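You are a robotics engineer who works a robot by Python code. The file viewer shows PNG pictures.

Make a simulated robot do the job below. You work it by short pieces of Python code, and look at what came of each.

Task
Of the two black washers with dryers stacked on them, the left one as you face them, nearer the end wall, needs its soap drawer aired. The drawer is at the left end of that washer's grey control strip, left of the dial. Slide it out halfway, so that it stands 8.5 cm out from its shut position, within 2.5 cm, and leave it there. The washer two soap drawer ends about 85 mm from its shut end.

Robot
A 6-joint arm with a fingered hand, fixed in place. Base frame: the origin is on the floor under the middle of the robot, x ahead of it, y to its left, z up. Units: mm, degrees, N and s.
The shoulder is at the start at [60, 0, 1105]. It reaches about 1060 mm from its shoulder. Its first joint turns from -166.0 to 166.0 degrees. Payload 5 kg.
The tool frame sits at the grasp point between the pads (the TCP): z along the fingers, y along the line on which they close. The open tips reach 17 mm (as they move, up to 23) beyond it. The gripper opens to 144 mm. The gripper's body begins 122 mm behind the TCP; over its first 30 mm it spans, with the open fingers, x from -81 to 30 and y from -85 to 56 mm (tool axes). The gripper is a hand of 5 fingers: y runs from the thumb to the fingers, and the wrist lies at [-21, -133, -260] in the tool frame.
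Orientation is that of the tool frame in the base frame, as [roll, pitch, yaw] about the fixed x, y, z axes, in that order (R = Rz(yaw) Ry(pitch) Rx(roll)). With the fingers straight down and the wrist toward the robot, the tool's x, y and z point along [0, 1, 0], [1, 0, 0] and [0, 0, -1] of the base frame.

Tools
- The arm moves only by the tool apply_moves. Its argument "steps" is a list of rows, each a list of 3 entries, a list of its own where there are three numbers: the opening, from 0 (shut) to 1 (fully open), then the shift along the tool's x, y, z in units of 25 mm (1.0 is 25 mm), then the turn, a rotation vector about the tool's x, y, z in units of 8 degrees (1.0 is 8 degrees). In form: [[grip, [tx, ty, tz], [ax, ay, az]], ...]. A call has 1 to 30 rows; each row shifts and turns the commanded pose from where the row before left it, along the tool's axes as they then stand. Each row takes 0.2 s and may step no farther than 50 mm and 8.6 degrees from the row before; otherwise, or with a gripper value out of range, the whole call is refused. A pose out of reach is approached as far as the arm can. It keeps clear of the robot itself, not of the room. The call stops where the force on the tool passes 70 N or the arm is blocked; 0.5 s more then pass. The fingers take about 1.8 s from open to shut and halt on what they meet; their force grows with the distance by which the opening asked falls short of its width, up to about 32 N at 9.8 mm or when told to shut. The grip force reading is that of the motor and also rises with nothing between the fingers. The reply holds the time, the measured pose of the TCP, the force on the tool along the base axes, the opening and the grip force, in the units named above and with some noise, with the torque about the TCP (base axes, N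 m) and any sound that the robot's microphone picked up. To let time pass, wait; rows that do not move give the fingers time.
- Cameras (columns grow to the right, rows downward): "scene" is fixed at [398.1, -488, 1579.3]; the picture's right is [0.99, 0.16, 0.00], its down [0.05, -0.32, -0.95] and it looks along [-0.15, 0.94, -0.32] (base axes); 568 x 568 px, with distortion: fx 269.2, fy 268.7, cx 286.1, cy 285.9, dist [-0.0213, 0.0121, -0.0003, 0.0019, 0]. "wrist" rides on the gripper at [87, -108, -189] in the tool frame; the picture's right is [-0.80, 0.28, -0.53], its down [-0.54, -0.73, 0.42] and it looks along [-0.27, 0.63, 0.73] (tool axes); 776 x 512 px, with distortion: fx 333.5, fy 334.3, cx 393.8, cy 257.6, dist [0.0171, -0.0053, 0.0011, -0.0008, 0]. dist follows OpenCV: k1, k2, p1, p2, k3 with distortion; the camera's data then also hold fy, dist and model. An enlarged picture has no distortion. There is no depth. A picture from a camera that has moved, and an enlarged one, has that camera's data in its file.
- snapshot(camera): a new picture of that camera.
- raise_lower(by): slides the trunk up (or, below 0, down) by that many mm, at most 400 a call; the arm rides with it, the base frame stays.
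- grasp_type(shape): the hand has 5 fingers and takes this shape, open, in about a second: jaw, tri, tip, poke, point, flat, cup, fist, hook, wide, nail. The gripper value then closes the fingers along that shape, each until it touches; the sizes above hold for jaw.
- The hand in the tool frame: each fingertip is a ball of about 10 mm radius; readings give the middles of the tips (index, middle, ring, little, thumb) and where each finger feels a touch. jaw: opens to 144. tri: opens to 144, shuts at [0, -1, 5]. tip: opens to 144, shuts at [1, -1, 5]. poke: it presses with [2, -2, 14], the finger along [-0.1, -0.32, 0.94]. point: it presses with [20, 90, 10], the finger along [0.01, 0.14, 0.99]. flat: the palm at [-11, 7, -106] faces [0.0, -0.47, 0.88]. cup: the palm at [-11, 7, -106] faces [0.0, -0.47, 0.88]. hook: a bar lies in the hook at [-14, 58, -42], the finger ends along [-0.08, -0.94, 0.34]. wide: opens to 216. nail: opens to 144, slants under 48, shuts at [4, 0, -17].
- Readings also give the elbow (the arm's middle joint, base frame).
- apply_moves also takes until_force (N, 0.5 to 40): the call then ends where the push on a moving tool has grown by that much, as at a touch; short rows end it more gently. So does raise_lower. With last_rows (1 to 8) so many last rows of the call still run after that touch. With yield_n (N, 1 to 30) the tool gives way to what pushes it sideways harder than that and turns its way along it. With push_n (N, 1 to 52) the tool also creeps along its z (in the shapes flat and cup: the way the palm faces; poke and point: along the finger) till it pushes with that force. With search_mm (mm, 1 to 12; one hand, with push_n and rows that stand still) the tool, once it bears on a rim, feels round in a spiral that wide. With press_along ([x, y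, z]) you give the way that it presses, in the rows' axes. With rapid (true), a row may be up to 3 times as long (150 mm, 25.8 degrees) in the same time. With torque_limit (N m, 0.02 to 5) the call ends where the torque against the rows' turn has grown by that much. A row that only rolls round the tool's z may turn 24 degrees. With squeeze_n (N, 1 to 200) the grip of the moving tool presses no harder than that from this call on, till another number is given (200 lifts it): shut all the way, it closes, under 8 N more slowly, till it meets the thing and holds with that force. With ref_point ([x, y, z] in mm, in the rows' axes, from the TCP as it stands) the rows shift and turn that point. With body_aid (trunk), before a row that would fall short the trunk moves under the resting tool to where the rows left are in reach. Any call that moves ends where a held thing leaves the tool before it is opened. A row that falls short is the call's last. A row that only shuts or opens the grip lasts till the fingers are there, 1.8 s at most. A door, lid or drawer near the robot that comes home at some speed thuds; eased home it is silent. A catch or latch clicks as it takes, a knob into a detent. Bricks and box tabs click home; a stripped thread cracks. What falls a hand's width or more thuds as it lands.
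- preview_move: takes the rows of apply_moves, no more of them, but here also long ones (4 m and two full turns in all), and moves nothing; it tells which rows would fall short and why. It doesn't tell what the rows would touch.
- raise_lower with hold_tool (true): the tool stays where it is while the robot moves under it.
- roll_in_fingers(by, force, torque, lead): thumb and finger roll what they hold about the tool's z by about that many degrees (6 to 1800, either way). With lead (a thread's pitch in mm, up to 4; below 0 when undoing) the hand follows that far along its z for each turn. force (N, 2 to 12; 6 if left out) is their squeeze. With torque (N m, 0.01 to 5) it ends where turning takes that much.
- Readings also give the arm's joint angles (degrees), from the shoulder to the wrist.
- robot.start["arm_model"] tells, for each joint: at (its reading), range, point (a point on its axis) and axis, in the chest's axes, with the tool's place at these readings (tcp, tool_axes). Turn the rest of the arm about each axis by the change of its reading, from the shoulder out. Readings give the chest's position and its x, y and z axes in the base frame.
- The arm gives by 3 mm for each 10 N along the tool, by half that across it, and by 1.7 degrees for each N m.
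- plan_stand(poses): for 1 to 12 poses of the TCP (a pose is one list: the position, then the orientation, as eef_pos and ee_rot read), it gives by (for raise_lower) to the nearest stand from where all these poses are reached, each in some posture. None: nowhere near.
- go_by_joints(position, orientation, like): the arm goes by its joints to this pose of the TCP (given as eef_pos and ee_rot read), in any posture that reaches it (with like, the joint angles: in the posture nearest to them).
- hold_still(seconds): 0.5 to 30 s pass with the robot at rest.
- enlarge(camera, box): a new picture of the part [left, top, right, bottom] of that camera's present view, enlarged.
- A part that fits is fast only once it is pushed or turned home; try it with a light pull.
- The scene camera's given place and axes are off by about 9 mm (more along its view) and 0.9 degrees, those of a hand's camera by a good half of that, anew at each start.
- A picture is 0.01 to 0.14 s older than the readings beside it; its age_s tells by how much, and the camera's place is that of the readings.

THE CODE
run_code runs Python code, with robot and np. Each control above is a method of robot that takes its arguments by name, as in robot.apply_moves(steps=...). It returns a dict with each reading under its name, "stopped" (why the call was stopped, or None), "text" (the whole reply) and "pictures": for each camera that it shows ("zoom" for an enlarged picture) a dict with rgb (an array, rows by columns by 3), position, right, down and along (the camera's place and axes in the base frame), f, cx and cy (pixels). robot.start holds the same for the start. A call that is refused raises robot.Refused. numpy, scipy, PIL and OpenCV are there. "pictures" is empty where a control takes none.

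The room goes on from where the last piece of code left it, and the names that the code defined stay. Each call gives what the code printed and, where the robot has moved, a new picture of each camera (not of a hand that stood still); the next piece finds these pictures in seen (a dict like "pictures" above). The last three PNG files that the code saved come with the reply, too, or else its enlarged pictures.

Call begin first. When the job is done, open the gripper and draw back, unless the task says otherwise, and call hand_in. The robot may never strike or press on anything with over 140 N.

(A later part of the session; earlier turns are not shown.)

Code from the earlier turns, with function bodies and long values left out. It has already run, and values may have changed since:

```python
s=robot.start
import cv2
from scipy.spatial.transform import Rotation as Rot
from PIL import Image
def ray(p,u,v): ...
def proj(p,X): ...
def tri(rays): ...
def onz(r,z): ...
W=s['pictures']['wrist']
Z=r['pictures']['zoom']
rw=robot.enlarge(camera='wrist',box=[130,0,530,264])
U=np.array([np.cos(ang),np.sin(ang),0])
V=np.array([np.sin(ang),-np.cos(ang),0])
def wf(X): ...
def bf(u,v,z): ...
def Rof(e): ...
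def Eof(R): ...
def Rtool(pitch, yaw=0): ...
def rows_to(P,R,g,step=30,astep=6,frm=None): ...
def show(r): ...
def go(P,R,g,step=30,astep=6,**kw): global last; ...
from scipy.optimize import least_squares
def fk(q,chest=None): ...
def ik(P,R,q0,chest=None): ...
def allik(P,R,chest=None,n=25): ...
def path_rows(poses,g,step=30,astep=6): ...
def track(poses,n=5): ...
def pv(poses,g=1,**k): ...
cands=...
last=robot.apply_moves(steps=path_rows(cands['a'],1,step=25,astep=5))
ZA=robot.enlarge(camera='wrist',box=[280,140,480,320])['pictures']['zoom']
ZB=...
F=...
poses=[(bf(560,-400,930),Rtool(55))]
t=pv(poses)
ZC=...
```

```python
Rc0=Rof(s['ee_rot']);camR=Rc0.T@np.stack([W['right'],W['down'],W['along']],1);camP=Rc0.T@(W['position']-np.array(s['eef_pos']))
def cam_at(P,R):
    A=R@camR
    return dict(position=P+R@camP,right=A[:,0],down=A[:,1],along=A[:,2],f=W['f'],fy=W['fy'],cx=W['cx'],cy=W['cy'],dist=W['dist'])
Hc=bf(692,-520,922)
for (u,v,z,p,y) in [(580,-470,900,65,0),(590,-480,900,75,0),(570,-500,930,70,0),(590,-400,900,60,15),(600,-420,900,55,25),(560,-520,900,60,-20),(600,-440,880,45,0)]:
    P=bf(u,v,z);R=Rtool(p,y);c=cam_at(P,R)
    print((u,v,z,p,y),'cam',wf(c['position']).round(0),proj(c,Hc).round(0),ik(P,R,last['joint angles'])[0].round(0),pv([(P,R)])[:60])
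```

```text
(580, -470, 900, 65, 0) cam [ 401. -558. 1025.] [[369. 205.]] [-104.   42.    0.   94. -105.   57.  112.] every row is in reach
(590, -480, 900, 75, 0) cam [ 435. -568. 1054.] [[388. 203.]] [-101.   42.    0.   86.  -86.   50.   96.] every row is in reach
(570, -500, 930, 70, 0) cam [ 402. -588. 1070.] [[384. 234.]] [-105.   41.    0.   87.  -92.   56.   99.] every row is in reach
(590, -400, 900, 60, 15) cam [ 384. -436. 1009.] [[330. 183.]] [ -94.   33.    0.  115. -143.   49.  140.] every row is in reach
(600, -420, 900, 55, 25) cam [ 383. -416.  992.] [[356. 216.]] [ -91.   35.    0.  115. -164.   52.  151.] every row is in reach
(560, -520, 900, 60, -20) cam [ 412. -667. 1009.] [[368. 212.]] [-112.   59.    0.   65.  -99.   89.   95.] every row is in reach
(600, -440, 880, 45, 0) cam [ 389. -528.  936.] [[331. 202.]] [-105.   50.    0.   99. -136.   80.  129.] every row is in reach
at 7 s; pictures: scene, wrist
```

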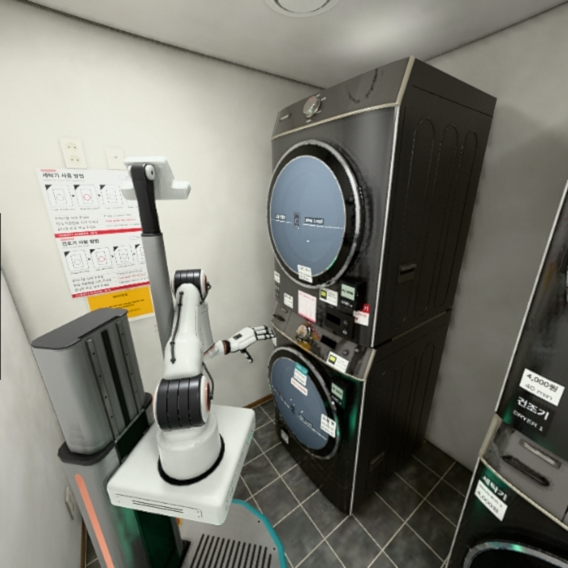

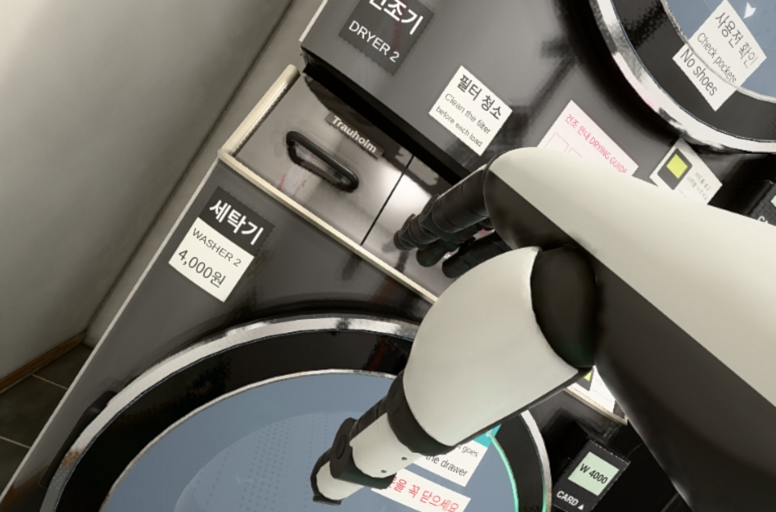

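```python
def view(name,target=None,h=(110,85)):
    Wp=robot.snapshot(camera='wrist')['pictures']['wrist']
    c=proj(Wp,Hc if target is None else target)[0]
    Zp=robot.enlarge(camera='wrist',box=[int(c[0]-h[0]),int(c[1]-h[1]),int(c[0]+h[0]),int(c[1]+h[1])])['pictures']['zoom']
    Image.fromarray(Zp['rgb']).save(name+'.png');return Wp,Zp
for nm,pose in (('ZC',(bf(560,-450,890),Rtool(72))),('ZD',(bf(545,-500,880),Rtool(60,-20)))):
    t=pv([pose]);print(t)
    if t.startswith('every'):
        go(*pose,1,step=20,astep=4)
        globals()['W'+nm[1]],globals()[nm]=view(nm)
```

```text
every row is in reach
t 8.6 stopped None pos [70.8, 714.0, 890.7] wf [ 558.885 -449.951  890.7  ] rot [162.0, 0.0, 135.6] F [-0.7, -0.4, -0.6] Fw [-0.776 -0.219 -0.6  ] T [-0.01, 0.0, -0.03] w 143.7 ff 0.0
  joints [-102.1, 37.2, 0.0, 98.1, -96.6, 50.7, 108.4] elbow [8.4, 239.8, 1359.1] elbow wf [ 176.925 -162.087 1359.1  ]
every row is in reach
t 10.2 stopped None pos [26.0, 740.0, 881.5] wf [ 546.029 -500.128  881.5  ] rot [149.6, 0.1, 115.1] F [0.1, 0.6, -0.7] Fw [ 0.498 -0.349 -0.7  ] T [0.0, 0.02, -0.05] w 143.7 ff 0.1
  joints [-111.9, 56.6, 0.0, 72.3, -99.6, 87.4, 100.6] elbow [-56.8, 291.4, 1267.9] elbow wf [ 168.03  -244.758 1267.9  ]
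at 10 s; pictures: scene, wrist, ZC.png, ZD.png
```

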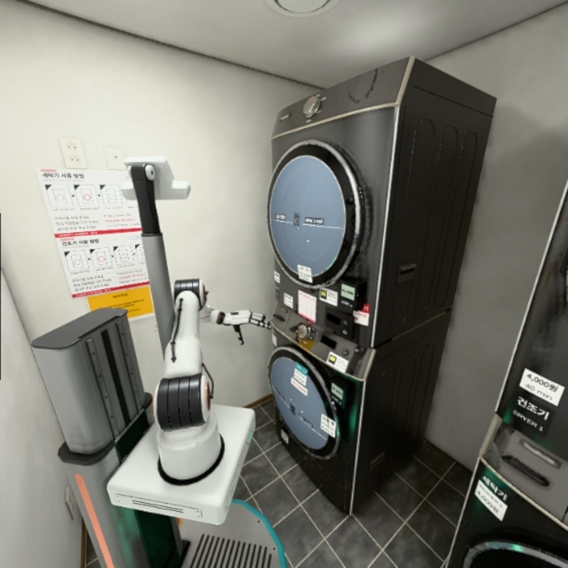

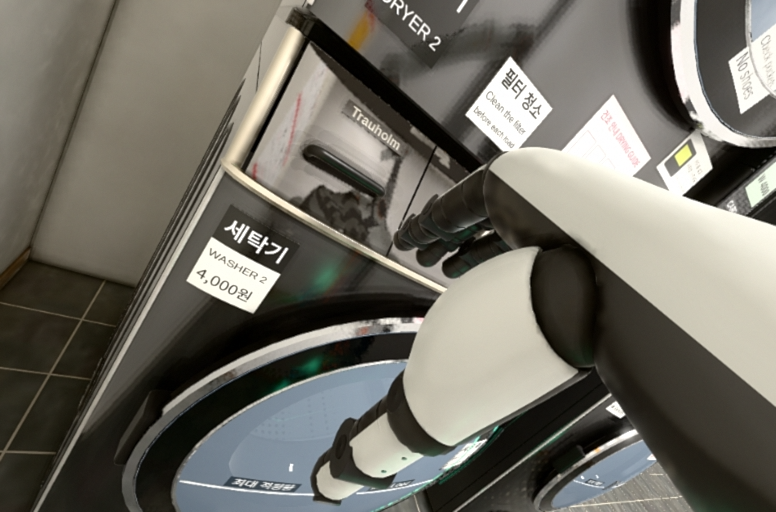

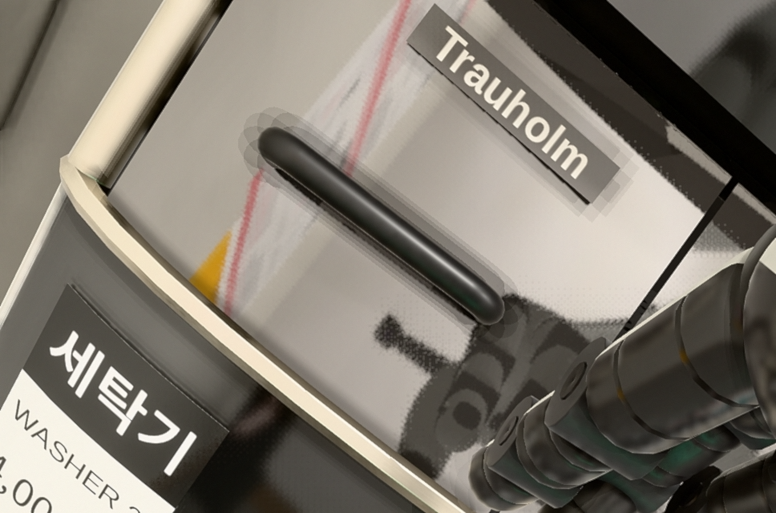

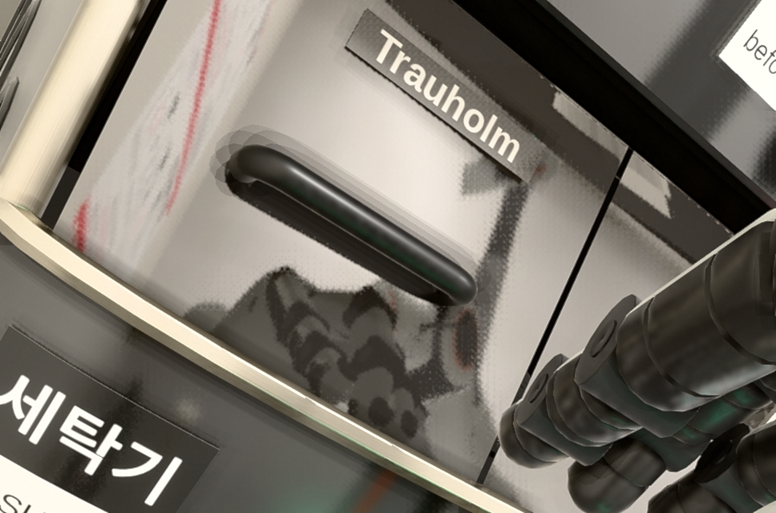

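```python
FF={'plate BL':[(ZA,371,153),(ZB,327,134),(ZC,406,42),(ZD,345,47)],
'plate BR':[(ZB,463,237),(ZC,591,205),(ZD,521,183)],
'dr TR':[(ZB,553,226),(ZC,733,180),(ZD,628,147)],
'dr BR':[(ZA,455,440),(ZB,420,457),(ZD,478,483)],
'dr BL':[(ZA,183,252),(ZB,97,233),(ZC,108,194),(ZD,54,229)],
'dr TL':[(ZA,322,48),(ZB,275,17),(WD,309,42)],
'lab TL':[(ZA,149,311),(ZB,62,303),(ZC,69,283),(ZD,11,324)],
'lab TR':[(ZA,269,399),(ZB,199,405),(ZC,230,430),(ZD,219,449)],
'foot L':[(ZA,301,226),(ZB,241,200),(ZC,277,147),(ZD,243,170)],
'foot R':[(ZB,400,305),(ZC,487,307),(ZD,458,290)]}
PT={}
for k,l in FF.items():
    X,e=tri([ray(*a) for a in l]);PT[k]=X;print(k,wf(X).round(1),e)
lines=[(ZA,(325,212),(415,267)),(ZB,(262,182),(385,271)),(ZC,(300,160),(470,287)),(ZD,(280,170),(440,272))]
planes=[]
for p,a,b in lines:
    o,d1=ray(p,*a);_,d2=ray(p,*b);n=np.cross(d1,d2);n/=np.linalg.norm(n);planes.append((n,n@o))
for v in (-560,-520,-480):
    A=np.array([[n@U,n[2]] for n,c in planes]);b=np.array([c-v*(n@V) for n,c in planes])
    x=np.linalg.lstsq(A,b,rcond=None)[0];print(v,x,(A@x-b).round(1))
print('scene',proj(Z,[PT[k] for k in ('plate BL','dr TR','dr BR','foot L','foot R')]))
```

```text
plate BL [ 744.5 -551.7  961.7] [1.0, 0.7, 0.6, 0.5]
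plate BR [ 738.4 -475.7  960.6] [0.9, 1.1, 0.4]
dr TR [ 752.  -441.7  993.3] [1.1, 1.1, 0.1]
dr BR [ 688.8 -441.5  868.4] [1.1, 0.7, 0.4]
dr BL [ 720.6 -602.5  868.3] [1.2, 0.9, 1.5, 0.6]
dr TL [ 769.9 -601.8  992.1] [1.0, 0.3, 1.3]
lab TL [ 716.2 -599.5  835.1] [0.7, 0.6, 0.9, 0.4]
lab TR [ 696.  -529.1  834.4] [0.5, 0.9, 0.4, 0.5]
foot L [ 724.7 -563.8  913.7] [3.7, 0.3, 3.7, 0.6]
foot R [ 716.1 -483.3  918.6] [1.9, 0.7, 1.7]
-560 [705.116 924.432] [-0.2  0.2  0.1 -0.1]
-520 [702.986 925.494] [ 1.5 -0.9  0.2 -0.8]
-480 [700.855 926.555] [ 3.1 -1.9  0.4 -1.6]
scene [[111.915 131.239]
 [171.378 134.942]
 [127.549 247.139]
 [ 93.532 167.587]
 [125.55  188.88 ]]
at 10 s; pictures: none, as the robot has not moved
```

```python
# tile lines in first wrist picture
for a,b in [((103,206),(146,458)),((26,338),(296,283)),((33,415),(270,344)),((190,266),(243,490))]:
    A=onz(ray(W,*a),0);B=onz(ray(W,*b),0);d=B-A;print(np.degrees(np.arctan2(d[1],d[0]))%90)
for pitch in (20,25,30):
    R=Rtool(pitch)
    poses=[(bf(590,-530,950),R),(bf(703,-530,925),R),(bf(618,-530,925),R),(bf(540,-530,950),R)]
    print(pitch,pv(poses));track(poses,1)
    print(robot.plan_stand(poses=[list(P)+list(Eof(R)) for P,R in poses])['text'].split('\n')[0])
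```

```text
45.22779261575576
45.794710062616055
45.096243135931026
45.47839402838633
20 every row is in reach
   [-111.   64.    0.   80. -155.  110.  113.] 0.0
   [-102.   75.    0.   61. -156.   97.  115.] 0.0
   [-108.   69.    0.   74. -156.  108.  114.] 0.0
   [-115.   62.    0.   85. -154.  115.  111.] 0.0
by: -100.0
25 every row is in reach
   [-111.   61.    0.   82. -149.  103.  114.] 0.0
   [-102.   72.    0.   64. -150.   92.  116.] 0.0
   [-108.   66.    0.   77. -150.  101.  116.] 0.0
   [-115.   59.    0.   87. -148.  108.  113.] 0.0
by: -100.0
30 every row is in reach
   [-111.   58.    0.   84. -143.   97.  116.] 0.0
   [-102.   68.    0.   66. -145.   86.  117.] 0.0
   [-108.   63.    0.   79. -144.   95.  117.] 0.0
   [-115.   56.    0.   88. -142.  101.  115.] 0.0
by: -100.0
at 10 s; pictures: scene, wrist
```

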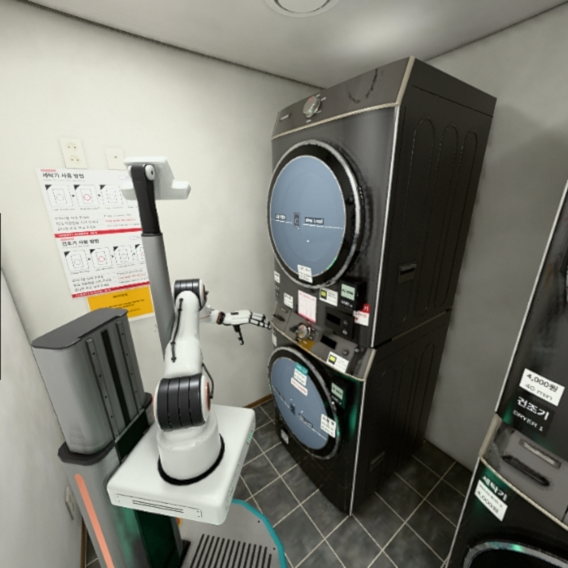

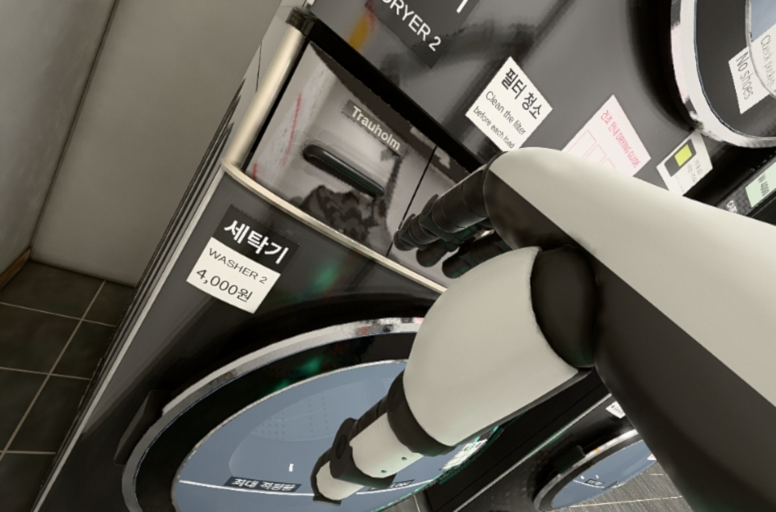

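```python
RG=Rtool(25,-5)
B0=bf(703.5,-531,925)
Ppre=B0-80*RG[:,2]
poses=[(bf(560,-525,930),Rtool(40,-10)),(Ppre,RG)]
t=pv(poses);print(t);track(poses,2)
assert t.startswith('every')
last=robot.apply_moves(steps=path_rows(poses,0.7,step=15,astep=4));show(last)
for g in (0.08,0.15,0.22,0.3):
    last=robot.apply_moves(steps=[[g,[0,0,0],[0,0,0]]]*2);print(g,last['width'],last['fingertips'])
show(last)
WE,ZE=view('ZE',h=(120,90))
```

```text
every row is in reach
   [-114.   58.    0.   74. -112.   91.  104.] 0.0
   [-114.   59.    0.   77. -125.   96.  106.] 0.0
   [-112.   62.    0.   74. -135.   99.  107.] 0.0
   [-109.   66.    0.   70. -145.  101.  108.] 0.0
t 13.0 stopped None pos [57.5, 826.7, 958.0] wf [ 629.946 -538.43   958.   ] rot [115.3, -0.2, 130.5] F [1.2, 0.1, 0.6] Fw [0.912 0.786 0.6  ] T [0.01, -0.01, 0.01] w 101.8 ff 0.0
  joints [-108.7, 65.5, 0.0, 70.2, -145.1, 100.9, 108.5] elbow [-47.2, 316.3, 1217.8] elbow wf [ 192.518 -255.363 1217.8  ]
0.08 9.5 [[8.4, 16.8, 6.3], [-16.0, 16.0, 6.0], [-39.1, 17.1, 0.0], [-60.4, 20.4, -17.0], [-0.4, -17.5, 4.4]]
0.15 18.2 [[7.3, 20.7, 6.1], [-15.3, 21.0, 5.7], [-38.3, 22.2, 1.8], [-61.4, 23.8, -17.2], [-0.3, -21.6, 4.9]]
0.22 28.1 [[8.7, 26.6, 5.6], [-15.0, 26.5, 5.5], [-38.6, 26.6, 1.6], [-60.8, 30.2, -17.0], [-1.1, -26.7, 5.2]]
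0.3 39.3 [[8.1, 32.2, 6.1], [-15.8, 31.8, 5.6], [-39.2, 32.7, 0.5], [-60.5, 35.4, -18.0], [0.6, -33.3, 4.4]]
t 18.5 stopped None pos [57.5, 826.6, 957.8] wf [ 629.875 -538.36   957.8  ] rot [115.3, -0.3, 130.6] F [-0.5, 0.2, 0.4] Fw [-0.208 -0.497  0.4  ] T [0.03, -0.01, -0.01] w 39.3 ff 0.1
  joints [-108.7, 65.5, 0.0, 70.3, -145.2, 100.9, 108.6] elbow [-47.2, 316.3, 1217.8] elbow wf [ 192.518 -255.363 1217.8  ]
at 19 s; pictures: scene, wrist, ZE.png
```

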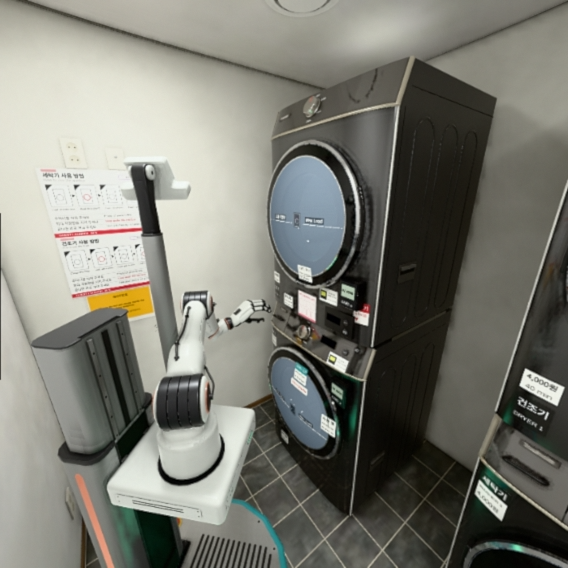

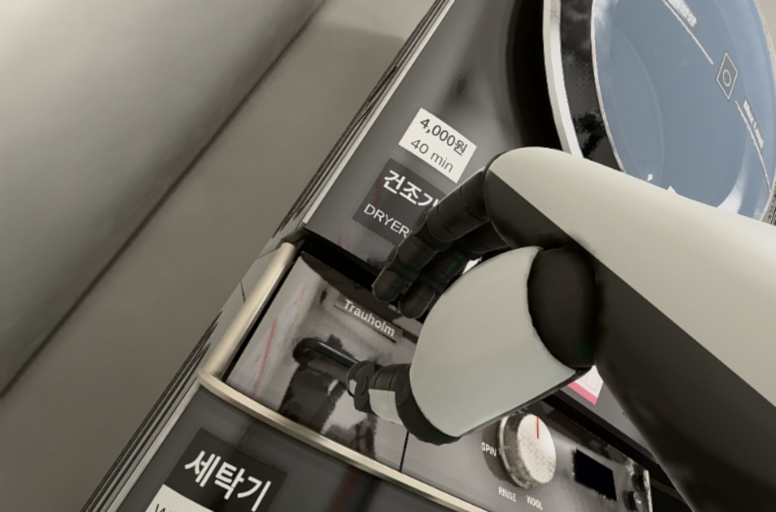

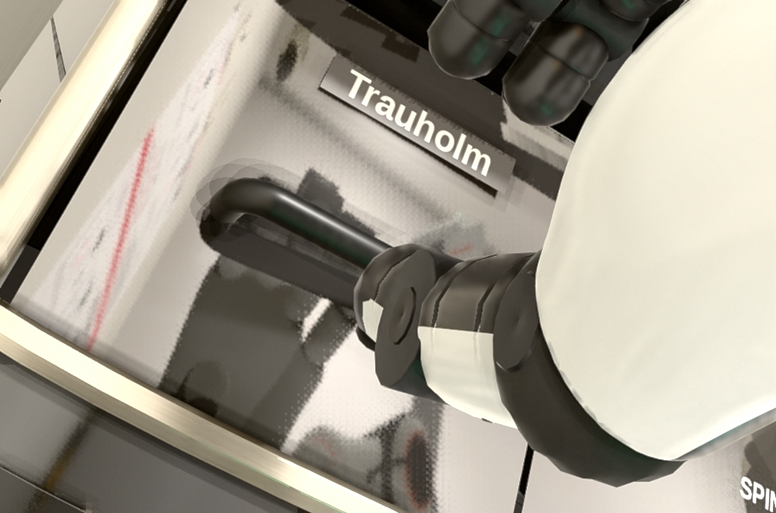

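```python
def overlay(p,name,extra=[]):
    im=np.ascontiguousarray(p['rgb'].copy())
    P,R=np.array(last['eef_pos']),Rof(last['ee_rot'])
    for X in PT.values():
        c=proj(p,X)[0];cv2.circle(im,tuple(int(round(a)) for a in c),3,(255,0,0),-1)
    for v,u,z in [(-560,705.1,924.4),(-540,704,925),(-520,703,925.5),(-500,702,926),(-480,700.9,926.5)]:
        c=proj(p,bf(u,v,z))[0];cv2.circle(im,tuple(int(round(a)) for a in c),3,(0,255,0),-1)
    for t in last['fingertips']:
        X=P+R@np.array(t);c=proj(p,X)[0];rad=10*p['f']/((X-p['position'])@p['along'])
        cv2.circle(im,tuple(int(round(a)) for a in c),int(rad),(0,255,255),1)
    Image.fromarray(im).save(name)
overlay(ZE,'ov.png')
```

```text
at 19 s; pictures: ov.png
```

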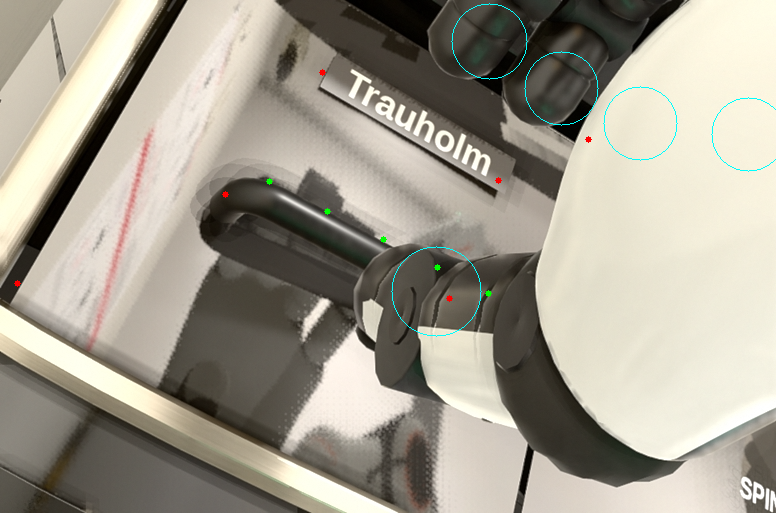

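```python
FF2={k:list(v) for k,v in FF.items() if not k.startswith('foot')}
FF2['plate BL'].append((ZE,318,87));FF2['plate BR'].append((ZE,497,197));FF2['dr BL'].append((ZE,10,304))
FF2['dr BR'].append((WE,400,470));FF2['lab TL'].append((WE,203,428));FF2['lab TR'].append((WE,278,473));FF2['dr TL'].append((WE,300,256))
ZW=rw['pictures']['zoom']
FF2['lab TL'].append((ZW,69,29));FF2['lab TR'].append((ZW,184,73));FF2['dr BR'].append((ZW,314,79))
def corr(p,x):
    A=np.stack([p['right'],p['down'],p['along']],1)
    A2=A@Rot.from_rotvec(np.radians(x[3:6])).as_matrix()
    q=dict(p);q['position']=p['position']+A@x[:3];q['right'],q['down'],q['along']=A2.T
    return q
keys=list(FF2)
def res(x):
    out=[x[:3]/4,x[3:6]/0.5]
    for i,k in enumerate(keys):
        X=x[6+3*i:9+3*i]
        for p,a,b in FF2[k]:
            q=corr(p,x);out.append((proj(q,X)[0]-[a,b])/p['f']*((X-q['position'])@q['along'])/0.8)
    return np.concatenate(out)
o=least_squares(res,np.r_[np.zeros(6),np.concatenate([PT[k] for k in keys])])
XC=o.x[:6];print(XC,np.sqrt(np.mean(o.fun**2)))
PT2={k:o.x[6+3*i:9+3*i] for i,k in enumerate(keys)}
for k in keys: print(k,wf(PT2[k]).round(1))
lines2=lines+[(ZE,(285,203),(365,246))]
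planes=[]
for p,a,b in lines2:
    p=corr(p,XC);o_,d1=ray(p,*a);_,d2=ray(p,*b);n=np.cross(d1,d2);n/=np.linalg.norm(n);planes.append((n,n@o_))
for v in (-560,-530,-500):
    A=np.array([[n@U,n[2]] for n,c in planes]);b=np.array([c-v*(n@V) for n,c in planes])
    x=np.linalg.lstsq(A,b,rcond=None)[0];print(v,x,(A@x-b).round(1))
for k in ('foot L','foot R'):
    X,e=tri([ray(corr(p,XC),a,b) for p,a,b in FF[k]]);print(k,wf(X),e)
overlay(corr(ZE,XC),'ov.png')
```

```text
[-0.757 -7.119  9.294 -0.556 -0.264 -0.378] 1.2715113121745856
plate BL [ 744.8 -553.   960. ]
plate BR [ 737.9 -478.8  959.1]
dr TR [ 752.5 -445.8  990.6]
dr BR [ 687.5 -445.9  870.1]
dr BL [ 721.4 -602.2  868.9]
dr TL [ 772.1 -601.7  988.5]
lab TL [ 717.1 -599.2  836.3]
lab TR [ 703.1 -530.8  833.3]
-560 [704.261 924.81 ] [-0.7 -0.8 -0.4  0.1  1.7]
-530 [702.976 925.516] [ 0.8 -1.3 -0.2 -0.5  1.2]
-500 [701.692 926.222] [ 2.2 -1.9 -0.  -1.   0.6]
foot L [ 725.663 -564.645  913.246] [2.8, 0.5, 3.4, 1.3]
foot R [ 717.055 -485.944  918.35 ] [1.6, 1.0, 1.9]
at 19 s; pictures: ov.png
```

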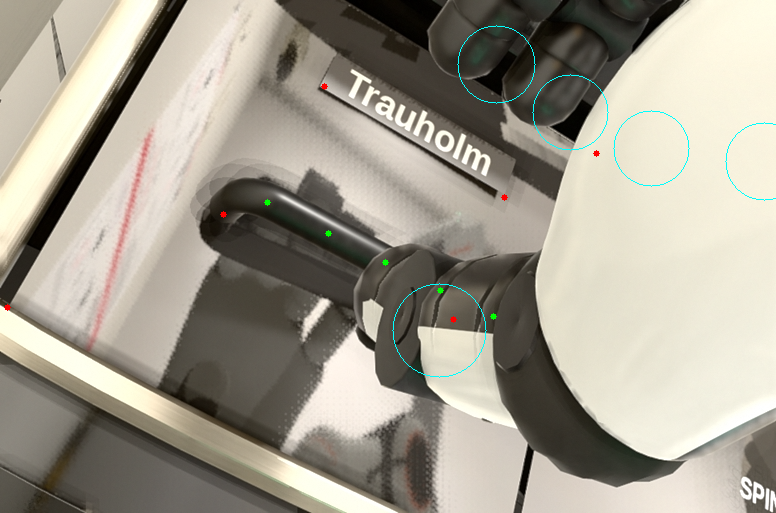

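```python
B0=bf(703,-531,925.3)
go(B0-25*RG[:,2],RG,0.26,step=8,until_force=4)
print(last['text'])
if last['stopped'] is None:
    go(B0-8*RG[:,2],RG,0.26,step=3,until_force=3)
    print(last['text'])
WF,ZF=view('ZF',h=(120,90))
```

```text
t 21.2 stopped None pos [98.6, 858.9, 937.0] wf [ 681.72  -531.684  937.   ] rot [115.0, 0.1, 130.6] F [0.2, -0.1, -0.2] Fw [ 0.069  0.213 -0.2  ] T [-0.01, -0.02, 0.02] w 35.7 ff 0.1
  joints [-104.6, 71.5, 0.0, 61.9, -146.2, 96.5, 109.3] elbow [-24.5, 339.5, 1178.3] elbow wf [ 224.976 -255.433 1178.3  ]
clock: 21.2
eef_pos: [98.6, 858.9, 937.0]
ee_rot: [115.0, 0.1, 130.6]
force: [0.2, -0.1, -0.2]
wrist_torque: [-0.01, -0.02, 0.02]
width: 35.7
finger_force: 0.1
shape: jaw
fingertips: [[8.1, 29.3, 6.1], [-14.2, 29.2, 6.1], [-39.3, 29.8, 0.5], [-60.9, 33.1, -16.7], [-0.4, -29.8, 4.5]]
joint angles: [-104.6, 71.5, 0.0, 61.9, -146.2, 96.5, 109.3]
elbow: [-24.5, 339.5, 1178.3]
joints allow a turn about the tool's z of: [30.0, -100.0]
trunk travel left (down, up): [-514.0, 76.0]
chest position: [-2.0, 3.0, 1104.8]
chest axes: [[1.0, 0.0, 0.0008], [0.0, 1.0, -0.0028], [-0.0008, 0.0028, 1.0]]
t 22.9 stopped None pos [109.0, 869.3, 926.4] wf [ 696.428 -531.556  926.4  ] rot [115.0, 0.1, 130.6] F [-0.1, 0.7, -0.5] Fw [ 0.429 -0.562 -0.5  ] T [-0.01, -0.02, -0.03] w 35.7 ff 0.1
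  joints [-103.5, 73.8, 0.0, 58.6, -146.3, 95.0, 109.5] elbow [-21.2, 341.6, 1165.7] elbow wf [ 228.787 -254.552 1165.7  ]
clock: 22.9
eef_pos: [109.0, 869.3, 926.4]
ee_rot: [115.0, 0.1, 130.6]
force: [-0.1, 0.7, -0.5]
wrist_torque: [-0.01, -0.02, -0.03]
width: 35.7
finger_force: 0.1
shape: jaw
fingertips: [[8.1, 29.3, 6.1], [-14.2, 29.2, 6.1], [-39.3, 29.8, 0.5], [-60.9, 33.1, -16.7], [-0.4, -29.8, 4.5]]
joint angles: [-103.5, 73.8, 0.0, 58.6, -146.3, 95.0, 109.5]
elbow: [-21.2, 341.6, 1165.7]
joints allow a turn about the tool's z of: [30.0, -100.0]
trunk travel left (down, up): [-514.0, 76.0]
chest position: [-2.0, 3.0, 1104.8]
chest axes: [[1.0, 0.0, 0.0008], [0.0, 1.0, -0.0028], [-0.0008, 0.0028, 1.0]]
at 23 s; pictures: scene, wrist, ZF.png
```

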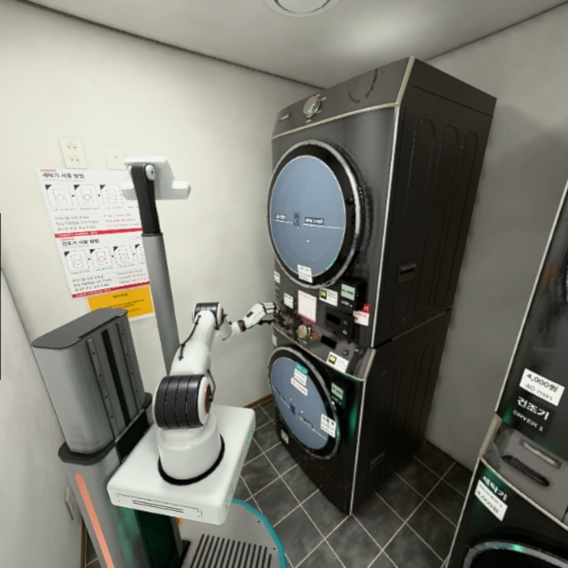

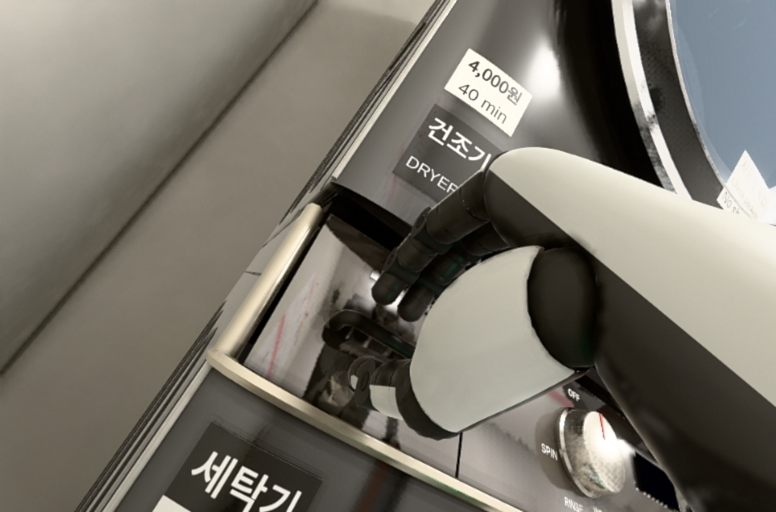

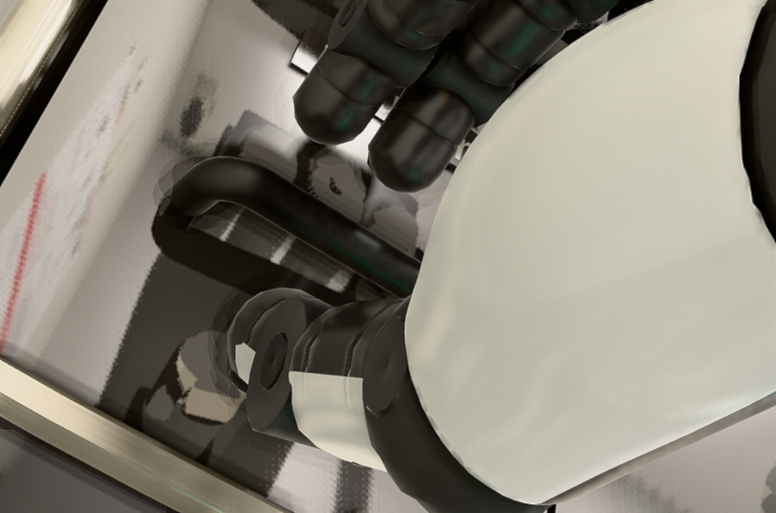

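```python
last=robot.apply_moves(steps=[[0.26,[0,0,0.05],[0,0,0]]]*16,until_force=2.5);show(last);print(last['text'])
print('past bar centre',RG.T@(np.array(last['eef_pos'])-B0))
WG,ZG=view('ZG',h=(120,90))
```

```text
t 25.6 stopped stopped in row 11: the force on the tool changed by as much as was asked; the commanded pose now lies on the row's line, as far along as the tool got pos [115.0, 875.8, 923.2] wf [ 705.269 -531.833  923.2  ] rot [114.7, 0.1, 130.6] F [-0.4, -0.5, 0.4] Fw [-0.637  0.065  0.4  ] T [-0.04, -0.03, -0.01] w 38.0 ff 0.1
  joints [-102.8, 75.3, 0.0, 56.3, -146.2, 94.0, 109.3] elbow [-17.7, 339.7, 1159.5] elbow wf [ 229.885 -250.723 1159.5  ]
clock: 25.6
eef_pos: [115.0, 875.8, 923.2]
ee_rot: [114.7, 0.1, 130.6]
force: [-0.4, -0.5, 0.4]
wrist_torque: [-0.04, -0.03, -0.01]
width: 38.0
finger_force: 0.1
shape: jaw
fingertips: [[8.1, 29.3, 6.1], [-14.7, 27.9, 5.9], [-39.3, 29.8, 0.5], [-60.9, 33.1, -16.7], [-0.3, -29.7, 3.2]]
touch: [-, [-21.1, 25.4, 17.1], -, -, -]
joint angles: [-102.8, 75.3, 0.0, 56.3, -146.2, 94.0, 109.3]
elbow: [-17.7, 339.7, 1159.5]
joints allow a turn about the tool's z of: [20.0, -100.0]
trunk travel left (down, up): [-514.0, 76.0]
chest position: [-2.1, 2.9, 1104.8]
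chest axes: [[1.0, 0.0, 0.0009], [0.0, 1.0, -0.0027], [-0.0009, 0.0027, 1.0]]
stopped in row 11: the force on the tool changed by as much as was asked; the commanded pose now lies on the row's line, as far along as the tool got
past bar centre [ 1.027 -0.979  2.871]
at 26 s; pictures: scene, wrist, ZG.png
```

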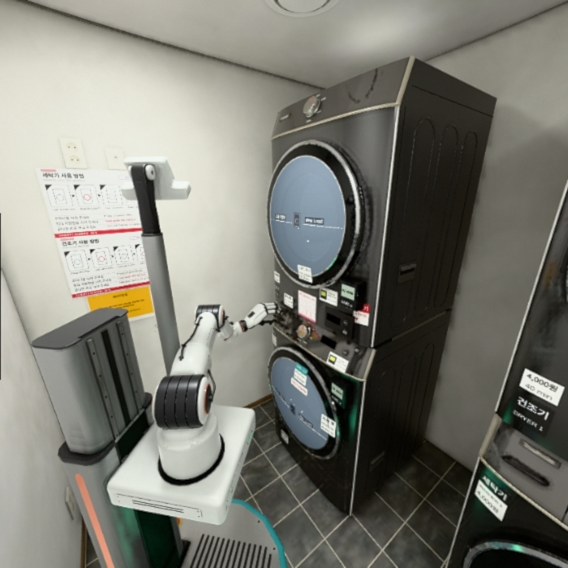

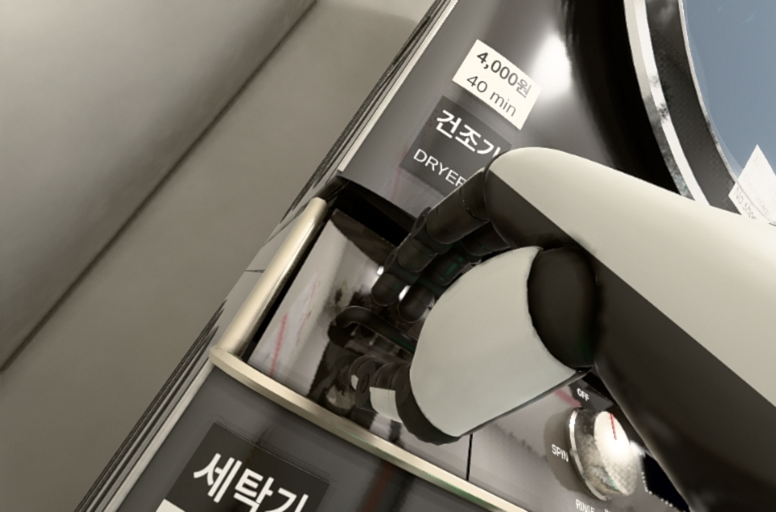

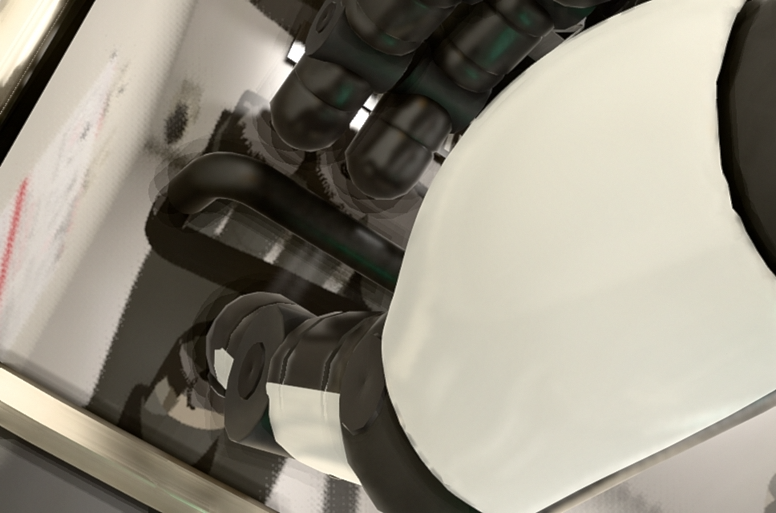

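```python
last=robot.apply_moves(steps=[[0.26,[0,0,-0.06],[0,0,0]]]);show(last)
last=robot.apply_moves(steps=[[0.0,[0,0,0],[0,0,0]]]*4,squeeze_n=25);show(last);print(last['text'])
print('past bar centre',RG.T@(np.array(last['eef_pos'])-B0),'F tool',RG.T@np.array(last['force']))
WH,ZH=view('ZH',h=(120,90))
```

```text
t 26.2 stopped None pos [113.6, 874.2, 924.0] wf [ 703.147 -531.71   924.   ] rot [114.7, 0.0, 130.7] F [0.4, -0.8, -0.6] Fw [-0.29   0.846 -0.6  ] T [0.02, 0.01, 0.02] w 38.8 ff 0.2
  joints [-102.9, 74.9, 0.0, 57.0, -146.3, 94.2, 109.5] elbow [-18.9, 343.1, 1156.0] elbow wf [ 231.469 -253.962 1156.   ]
t 28.9 stopped None pos [115.4, 876.2, 924.6] wf [ 705.835 -531.828  924.6  ] rot [114.9, 0.4, 130.5] F [1.8, 3.5, 0.5] Fw [ 3.758 -1.169  0.5  ] T [-0.05, -0.11, 0.01] w 0.0 ff 24.8
  joints [-102.9, 75.0, 0.0, 56.8, -146.3, 94.0, 109.3] elbow [-17.1, 342.1, 1158.5] elbow wf [ 232.017 -251.978 1158.5  ]
clock: 28.9
eef_pos: [115.4, 876.2, 924.6]
ee_rot: [114.9, 0.4, 130.5]
force: [1.8, 3.5, 0.5]
mean force: [0.55, 1.18, 0.48]
wrist_torque: [-0.05, -0.11, 0.01]
width: 0.0
finger_force: 24.8
shape: jaw
fingertips: [[7.0, 5.5, 6.4], [-16.0, 8.5, 6.1], [-39.6, 12.1, -0.1], [-61.3, 5.6, -17.1], [-0.2, -13.0, 4.5]]
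touch: [[7.5, 2.8, -2.0], [-15.6, 2.8, 4.9], [-38.7, 3.6, 0.1], -, [0.6, -6.4, -2.2]]
joint angles: [-102.9, 75.0, 0.0, 56.8, -146.3, 94.0, 109.3]
elbow: [-17.1, 342.1, 1158.5]
joints allow a turn about the tool's z of: [20.0, -100.0]
trunk travel left (down, up): [-514.0, 76.0]
chest position: [-1.8, 3.3, 1104.8]
chest axes: [[1.0, 0.0, 0.0007], [0.0, 1.0, -0.003], [-0.0007, 0.003, 1.0]]
past bar centre [1.072 0.529 2.79 ] F tool [1.492 1.992 3.089]
at 29 s; pictures: scene, wrist, ZH.png
```

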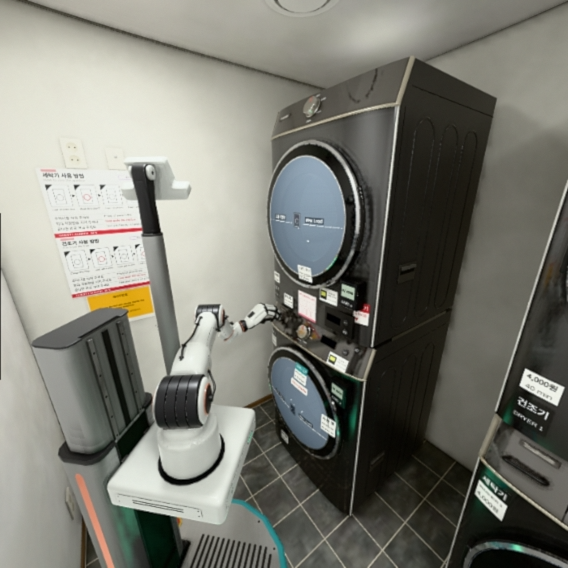

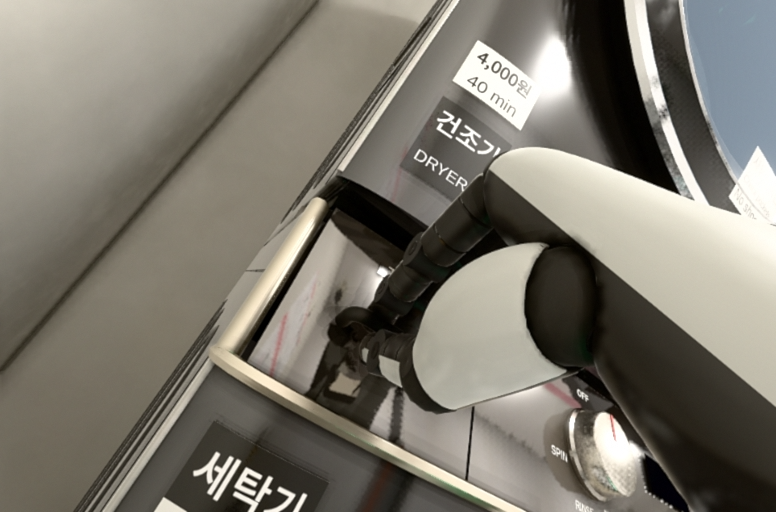

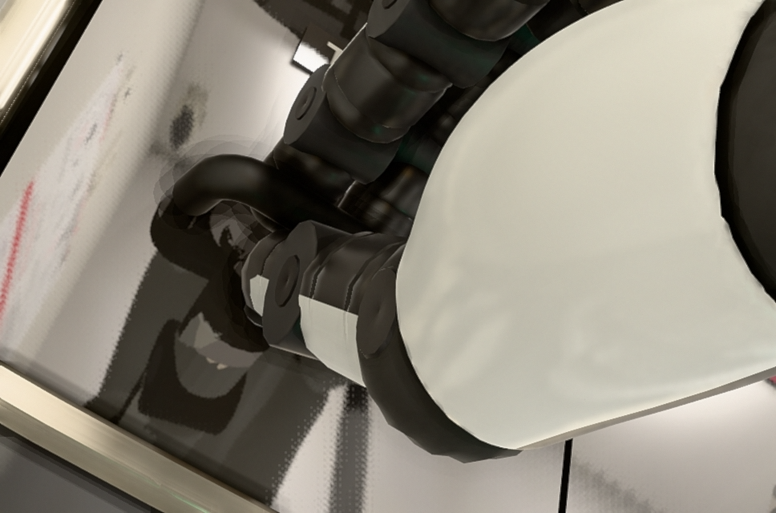

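```python
PG=np.array(last['eef_pos']);
def pull(d,step=2.5,**kw):
    global last
    R=Rof(last['ee_rot']);n=int(np.ceil(abs(d)/step));t=R.T@(-U*d/n)/25
    last=robot.apply_moves(steps=[[0.0,[float(x) for x in t],[0,0,0]]]*n+[[0.0,[0,0,0],[0,0,0]]]*2,**kw);show(last)
    print('moved',wf(np.array(last['eef_pos'])-PG));print('\n'.join(l for l in last['text'].split('\n') if l.startswith(('touch','fingertips','mean','sound','stopped'))))
pull(20,until_force=25)
print(last['text'])
```

```text
t 31.6 stopped None pos [100.2, 861.3, 924.8] wf [ 684.554 -532.225  924.8  ] rot [114.8, 0.3, 130.5] F [1.3, 1.6, -0.3] Fw [ 2.052 -0.194 -0.3  ] T [-0.05, -0.08, -0.01] w 0.0 ff 24.6
  joints [-104.4, 73.2, 0.0, 60.7, -146.6, 96.6, 109.6] elbow [-27.9, 340.2, 1166.7] elbow wf [ 223.092 -258.349 1166.7  ]
moved [-21.281  -0.398   0.2  ]
mean force: [1.01, 0.94, -0.34]
fingertips: [[7.0, 5.5, 6.4], [-16.0, 8.5, 6.1], [-39.1, 11.9, -0.7], [-61.3, 5.6, -17.1], [-0.2, -13.0, 4.5]]
touch: [[6.6, 1.4, -2.0], [-15.8, 3.2, 4.4], [-38.8, 4.0, -0.2], -, [0.0, -6.8, -3.1]]
clock: 31.6
eef_pos: [100.2, 861.3, 924.8]
ee_rot: [114.8, 0.3, 130.5]
force: [1.3, 1.6, -0.3]
mean force: [1.01, 0.94, -0.34]
wrist_torque: [-0.05, -0.08, -0.01]
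width: 0.0
finger_force: 24.6
shape: jaw
fingertips: [[7.0, 5.5, 6.4], [-16.0, 8.5, 6.1], [-39.1, 11.9, -0.7], [-61.3, 5.6, -17.1], [-0.2, -13.0, 4.5]]
touch: [[6.6, 1.4, -2.0], [-15.8, 3.2, 4.4], [-38.8, 4.0, -0.2], -, [0.0, -6.8, -3.1]]
joint angles: [-104.4, 73.2, 0.0, 60.7, -146.6, 96.6, 109.6]
elbow: [-27.9, 340.2, 1166.7]
joints allow a turn about the tool's z of: [30.0, -100.0]
trunk travel left (down, up): [-514.0, 76.0]
chest position: [-1.9, 3.3, 1104.8]
chest axes: [[1.0, 0.0, 0.0007], [0.0, 1.0, -0.0031], [-0.0007, 0.0031, 1.0]]
at 32 s; pictures: scene, wrist
```

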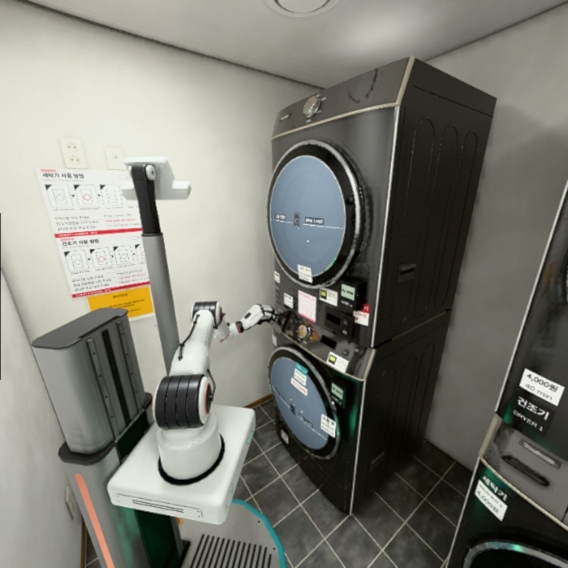

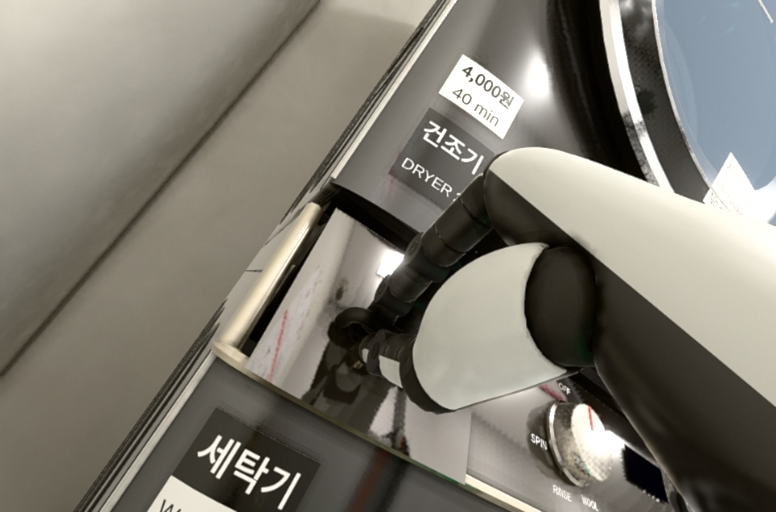

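```python
done=-(np.array(last['eef_pos'])-PG)@U
pull(85-done,step=4,until_force=20)
WI,ZI=view('ZI',target=Hc-85*U,h=(160,120))
```

```text
t 35.4 stopped None pos [54.9, 815.0, 923.6] wf [ 619.779 -532.084  923.6  ] rot [114.8, 0.2, 130.6] F [-0.1, 0.3, 0.2] Fw [ 0.144 -0.282  0.2  ] T [-0.03, -0.07, 0.04] w 0.0 ff 24.4
  joints [-109.3, 68.6, 0.0, 70.4, -146.6, 103.8, 109.6] elbow [-51.8, 324.5, 1196.8] elbow wf [ 195.143 -264.391 1196.8  ]
moved [-86.056  -0.256  -1.   ]
mean force: [1.04, 1.12, 0.32]
fingertips: [[7.0, 5.5, 6.4], [-16.0, 8.5, 6.1], [-38.4, 11.8, 0.1], [-61.3, 5.6, -17.1], [-0.2, -13.0, 4.5]]
touch: [[6.4, 1.6, -1.9], [-16.0, 3.3, 6.2], [-38.9, 3.9, 0.0], -, [0.6, -6.6, -1.4]]
at 35 s; pictures: scene, wrist, ZI.png
```

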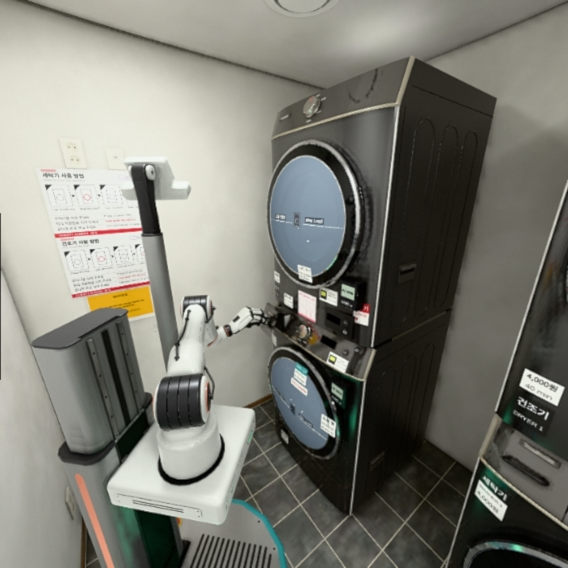

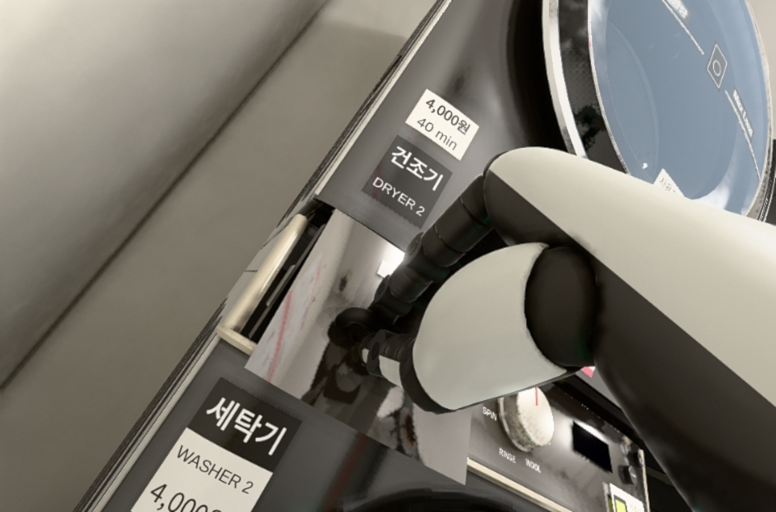

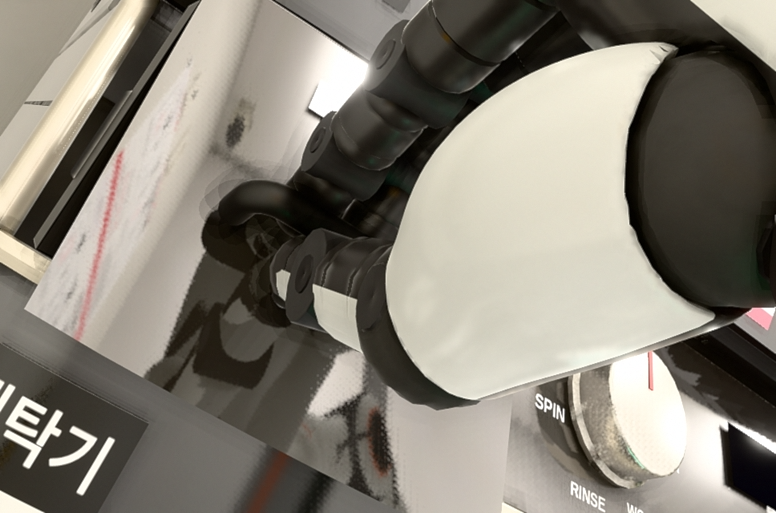

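```python
last=robot.apply_moves(steps=[[0.12,[0,0,0],[0,0,0]],[0.2,[0,0,0],[0,0,0]],[0.3,[0,0,0],[0,0,0]],[0.3,[0,0,0],[0,0,0]]]);show(last);print(last['fingertips'],last.get('touch'))
rows=[[0.3,[0,0,-0.2],[0,0,0]]]*14
print(robot.preview_move(steps=rows)['text'].split('\n')[0])
last=robot.apply_moves(steps=rows,until_force=5);show(last)
```

```text
t 38.5 stopped None pos [55.0, 815.0, 923.5] wf [ 619.849 -532.012  923.5  ] rot [114.8, 0.1, 130.5] F [-0.5, -0.4, 0.3] Fw [-0.636 -0.076  0.3  ] T [0.0, -0.02, -0.01] w 44.2 ff 0.1
  joints [-109.3, 68.7, 0.0, 70.3, -146.5, 103.7, 109.7] elbow [-53.7, 324.2, 1197.1] elbow wf [ 193.597 -265.536 1197.1  ]
[[7.7, 31.0, 6.0], [-16.3, 31.7, 4.9], [-38.9, 31.9, 0.2], [-59.8, 35.8, -17.0], [0.1, -33.1, 3.7]] None
every row is in reach
t 41.7 stopped None pos [6.9, 774.2, 953.1] wf [ 557.035 -537.723  953.1  ] rot [114.8, 0.1, 130.5] F [0.8, -1.3, -0.2] Fw [-0.366  1.482 -0.2  ] T [-0.02, 0.0, -0.01] w 44.2 ff 0.0
  joints [-114.7, 62.2, 0.0, 78.3, -144.9, 109.0, 107.3] elbow [-80.4, 301.2, 1233.5] elbow wf [ 158.478 -268.459 1233.5  ]
at 42 s; pictures: scene, wrist
```

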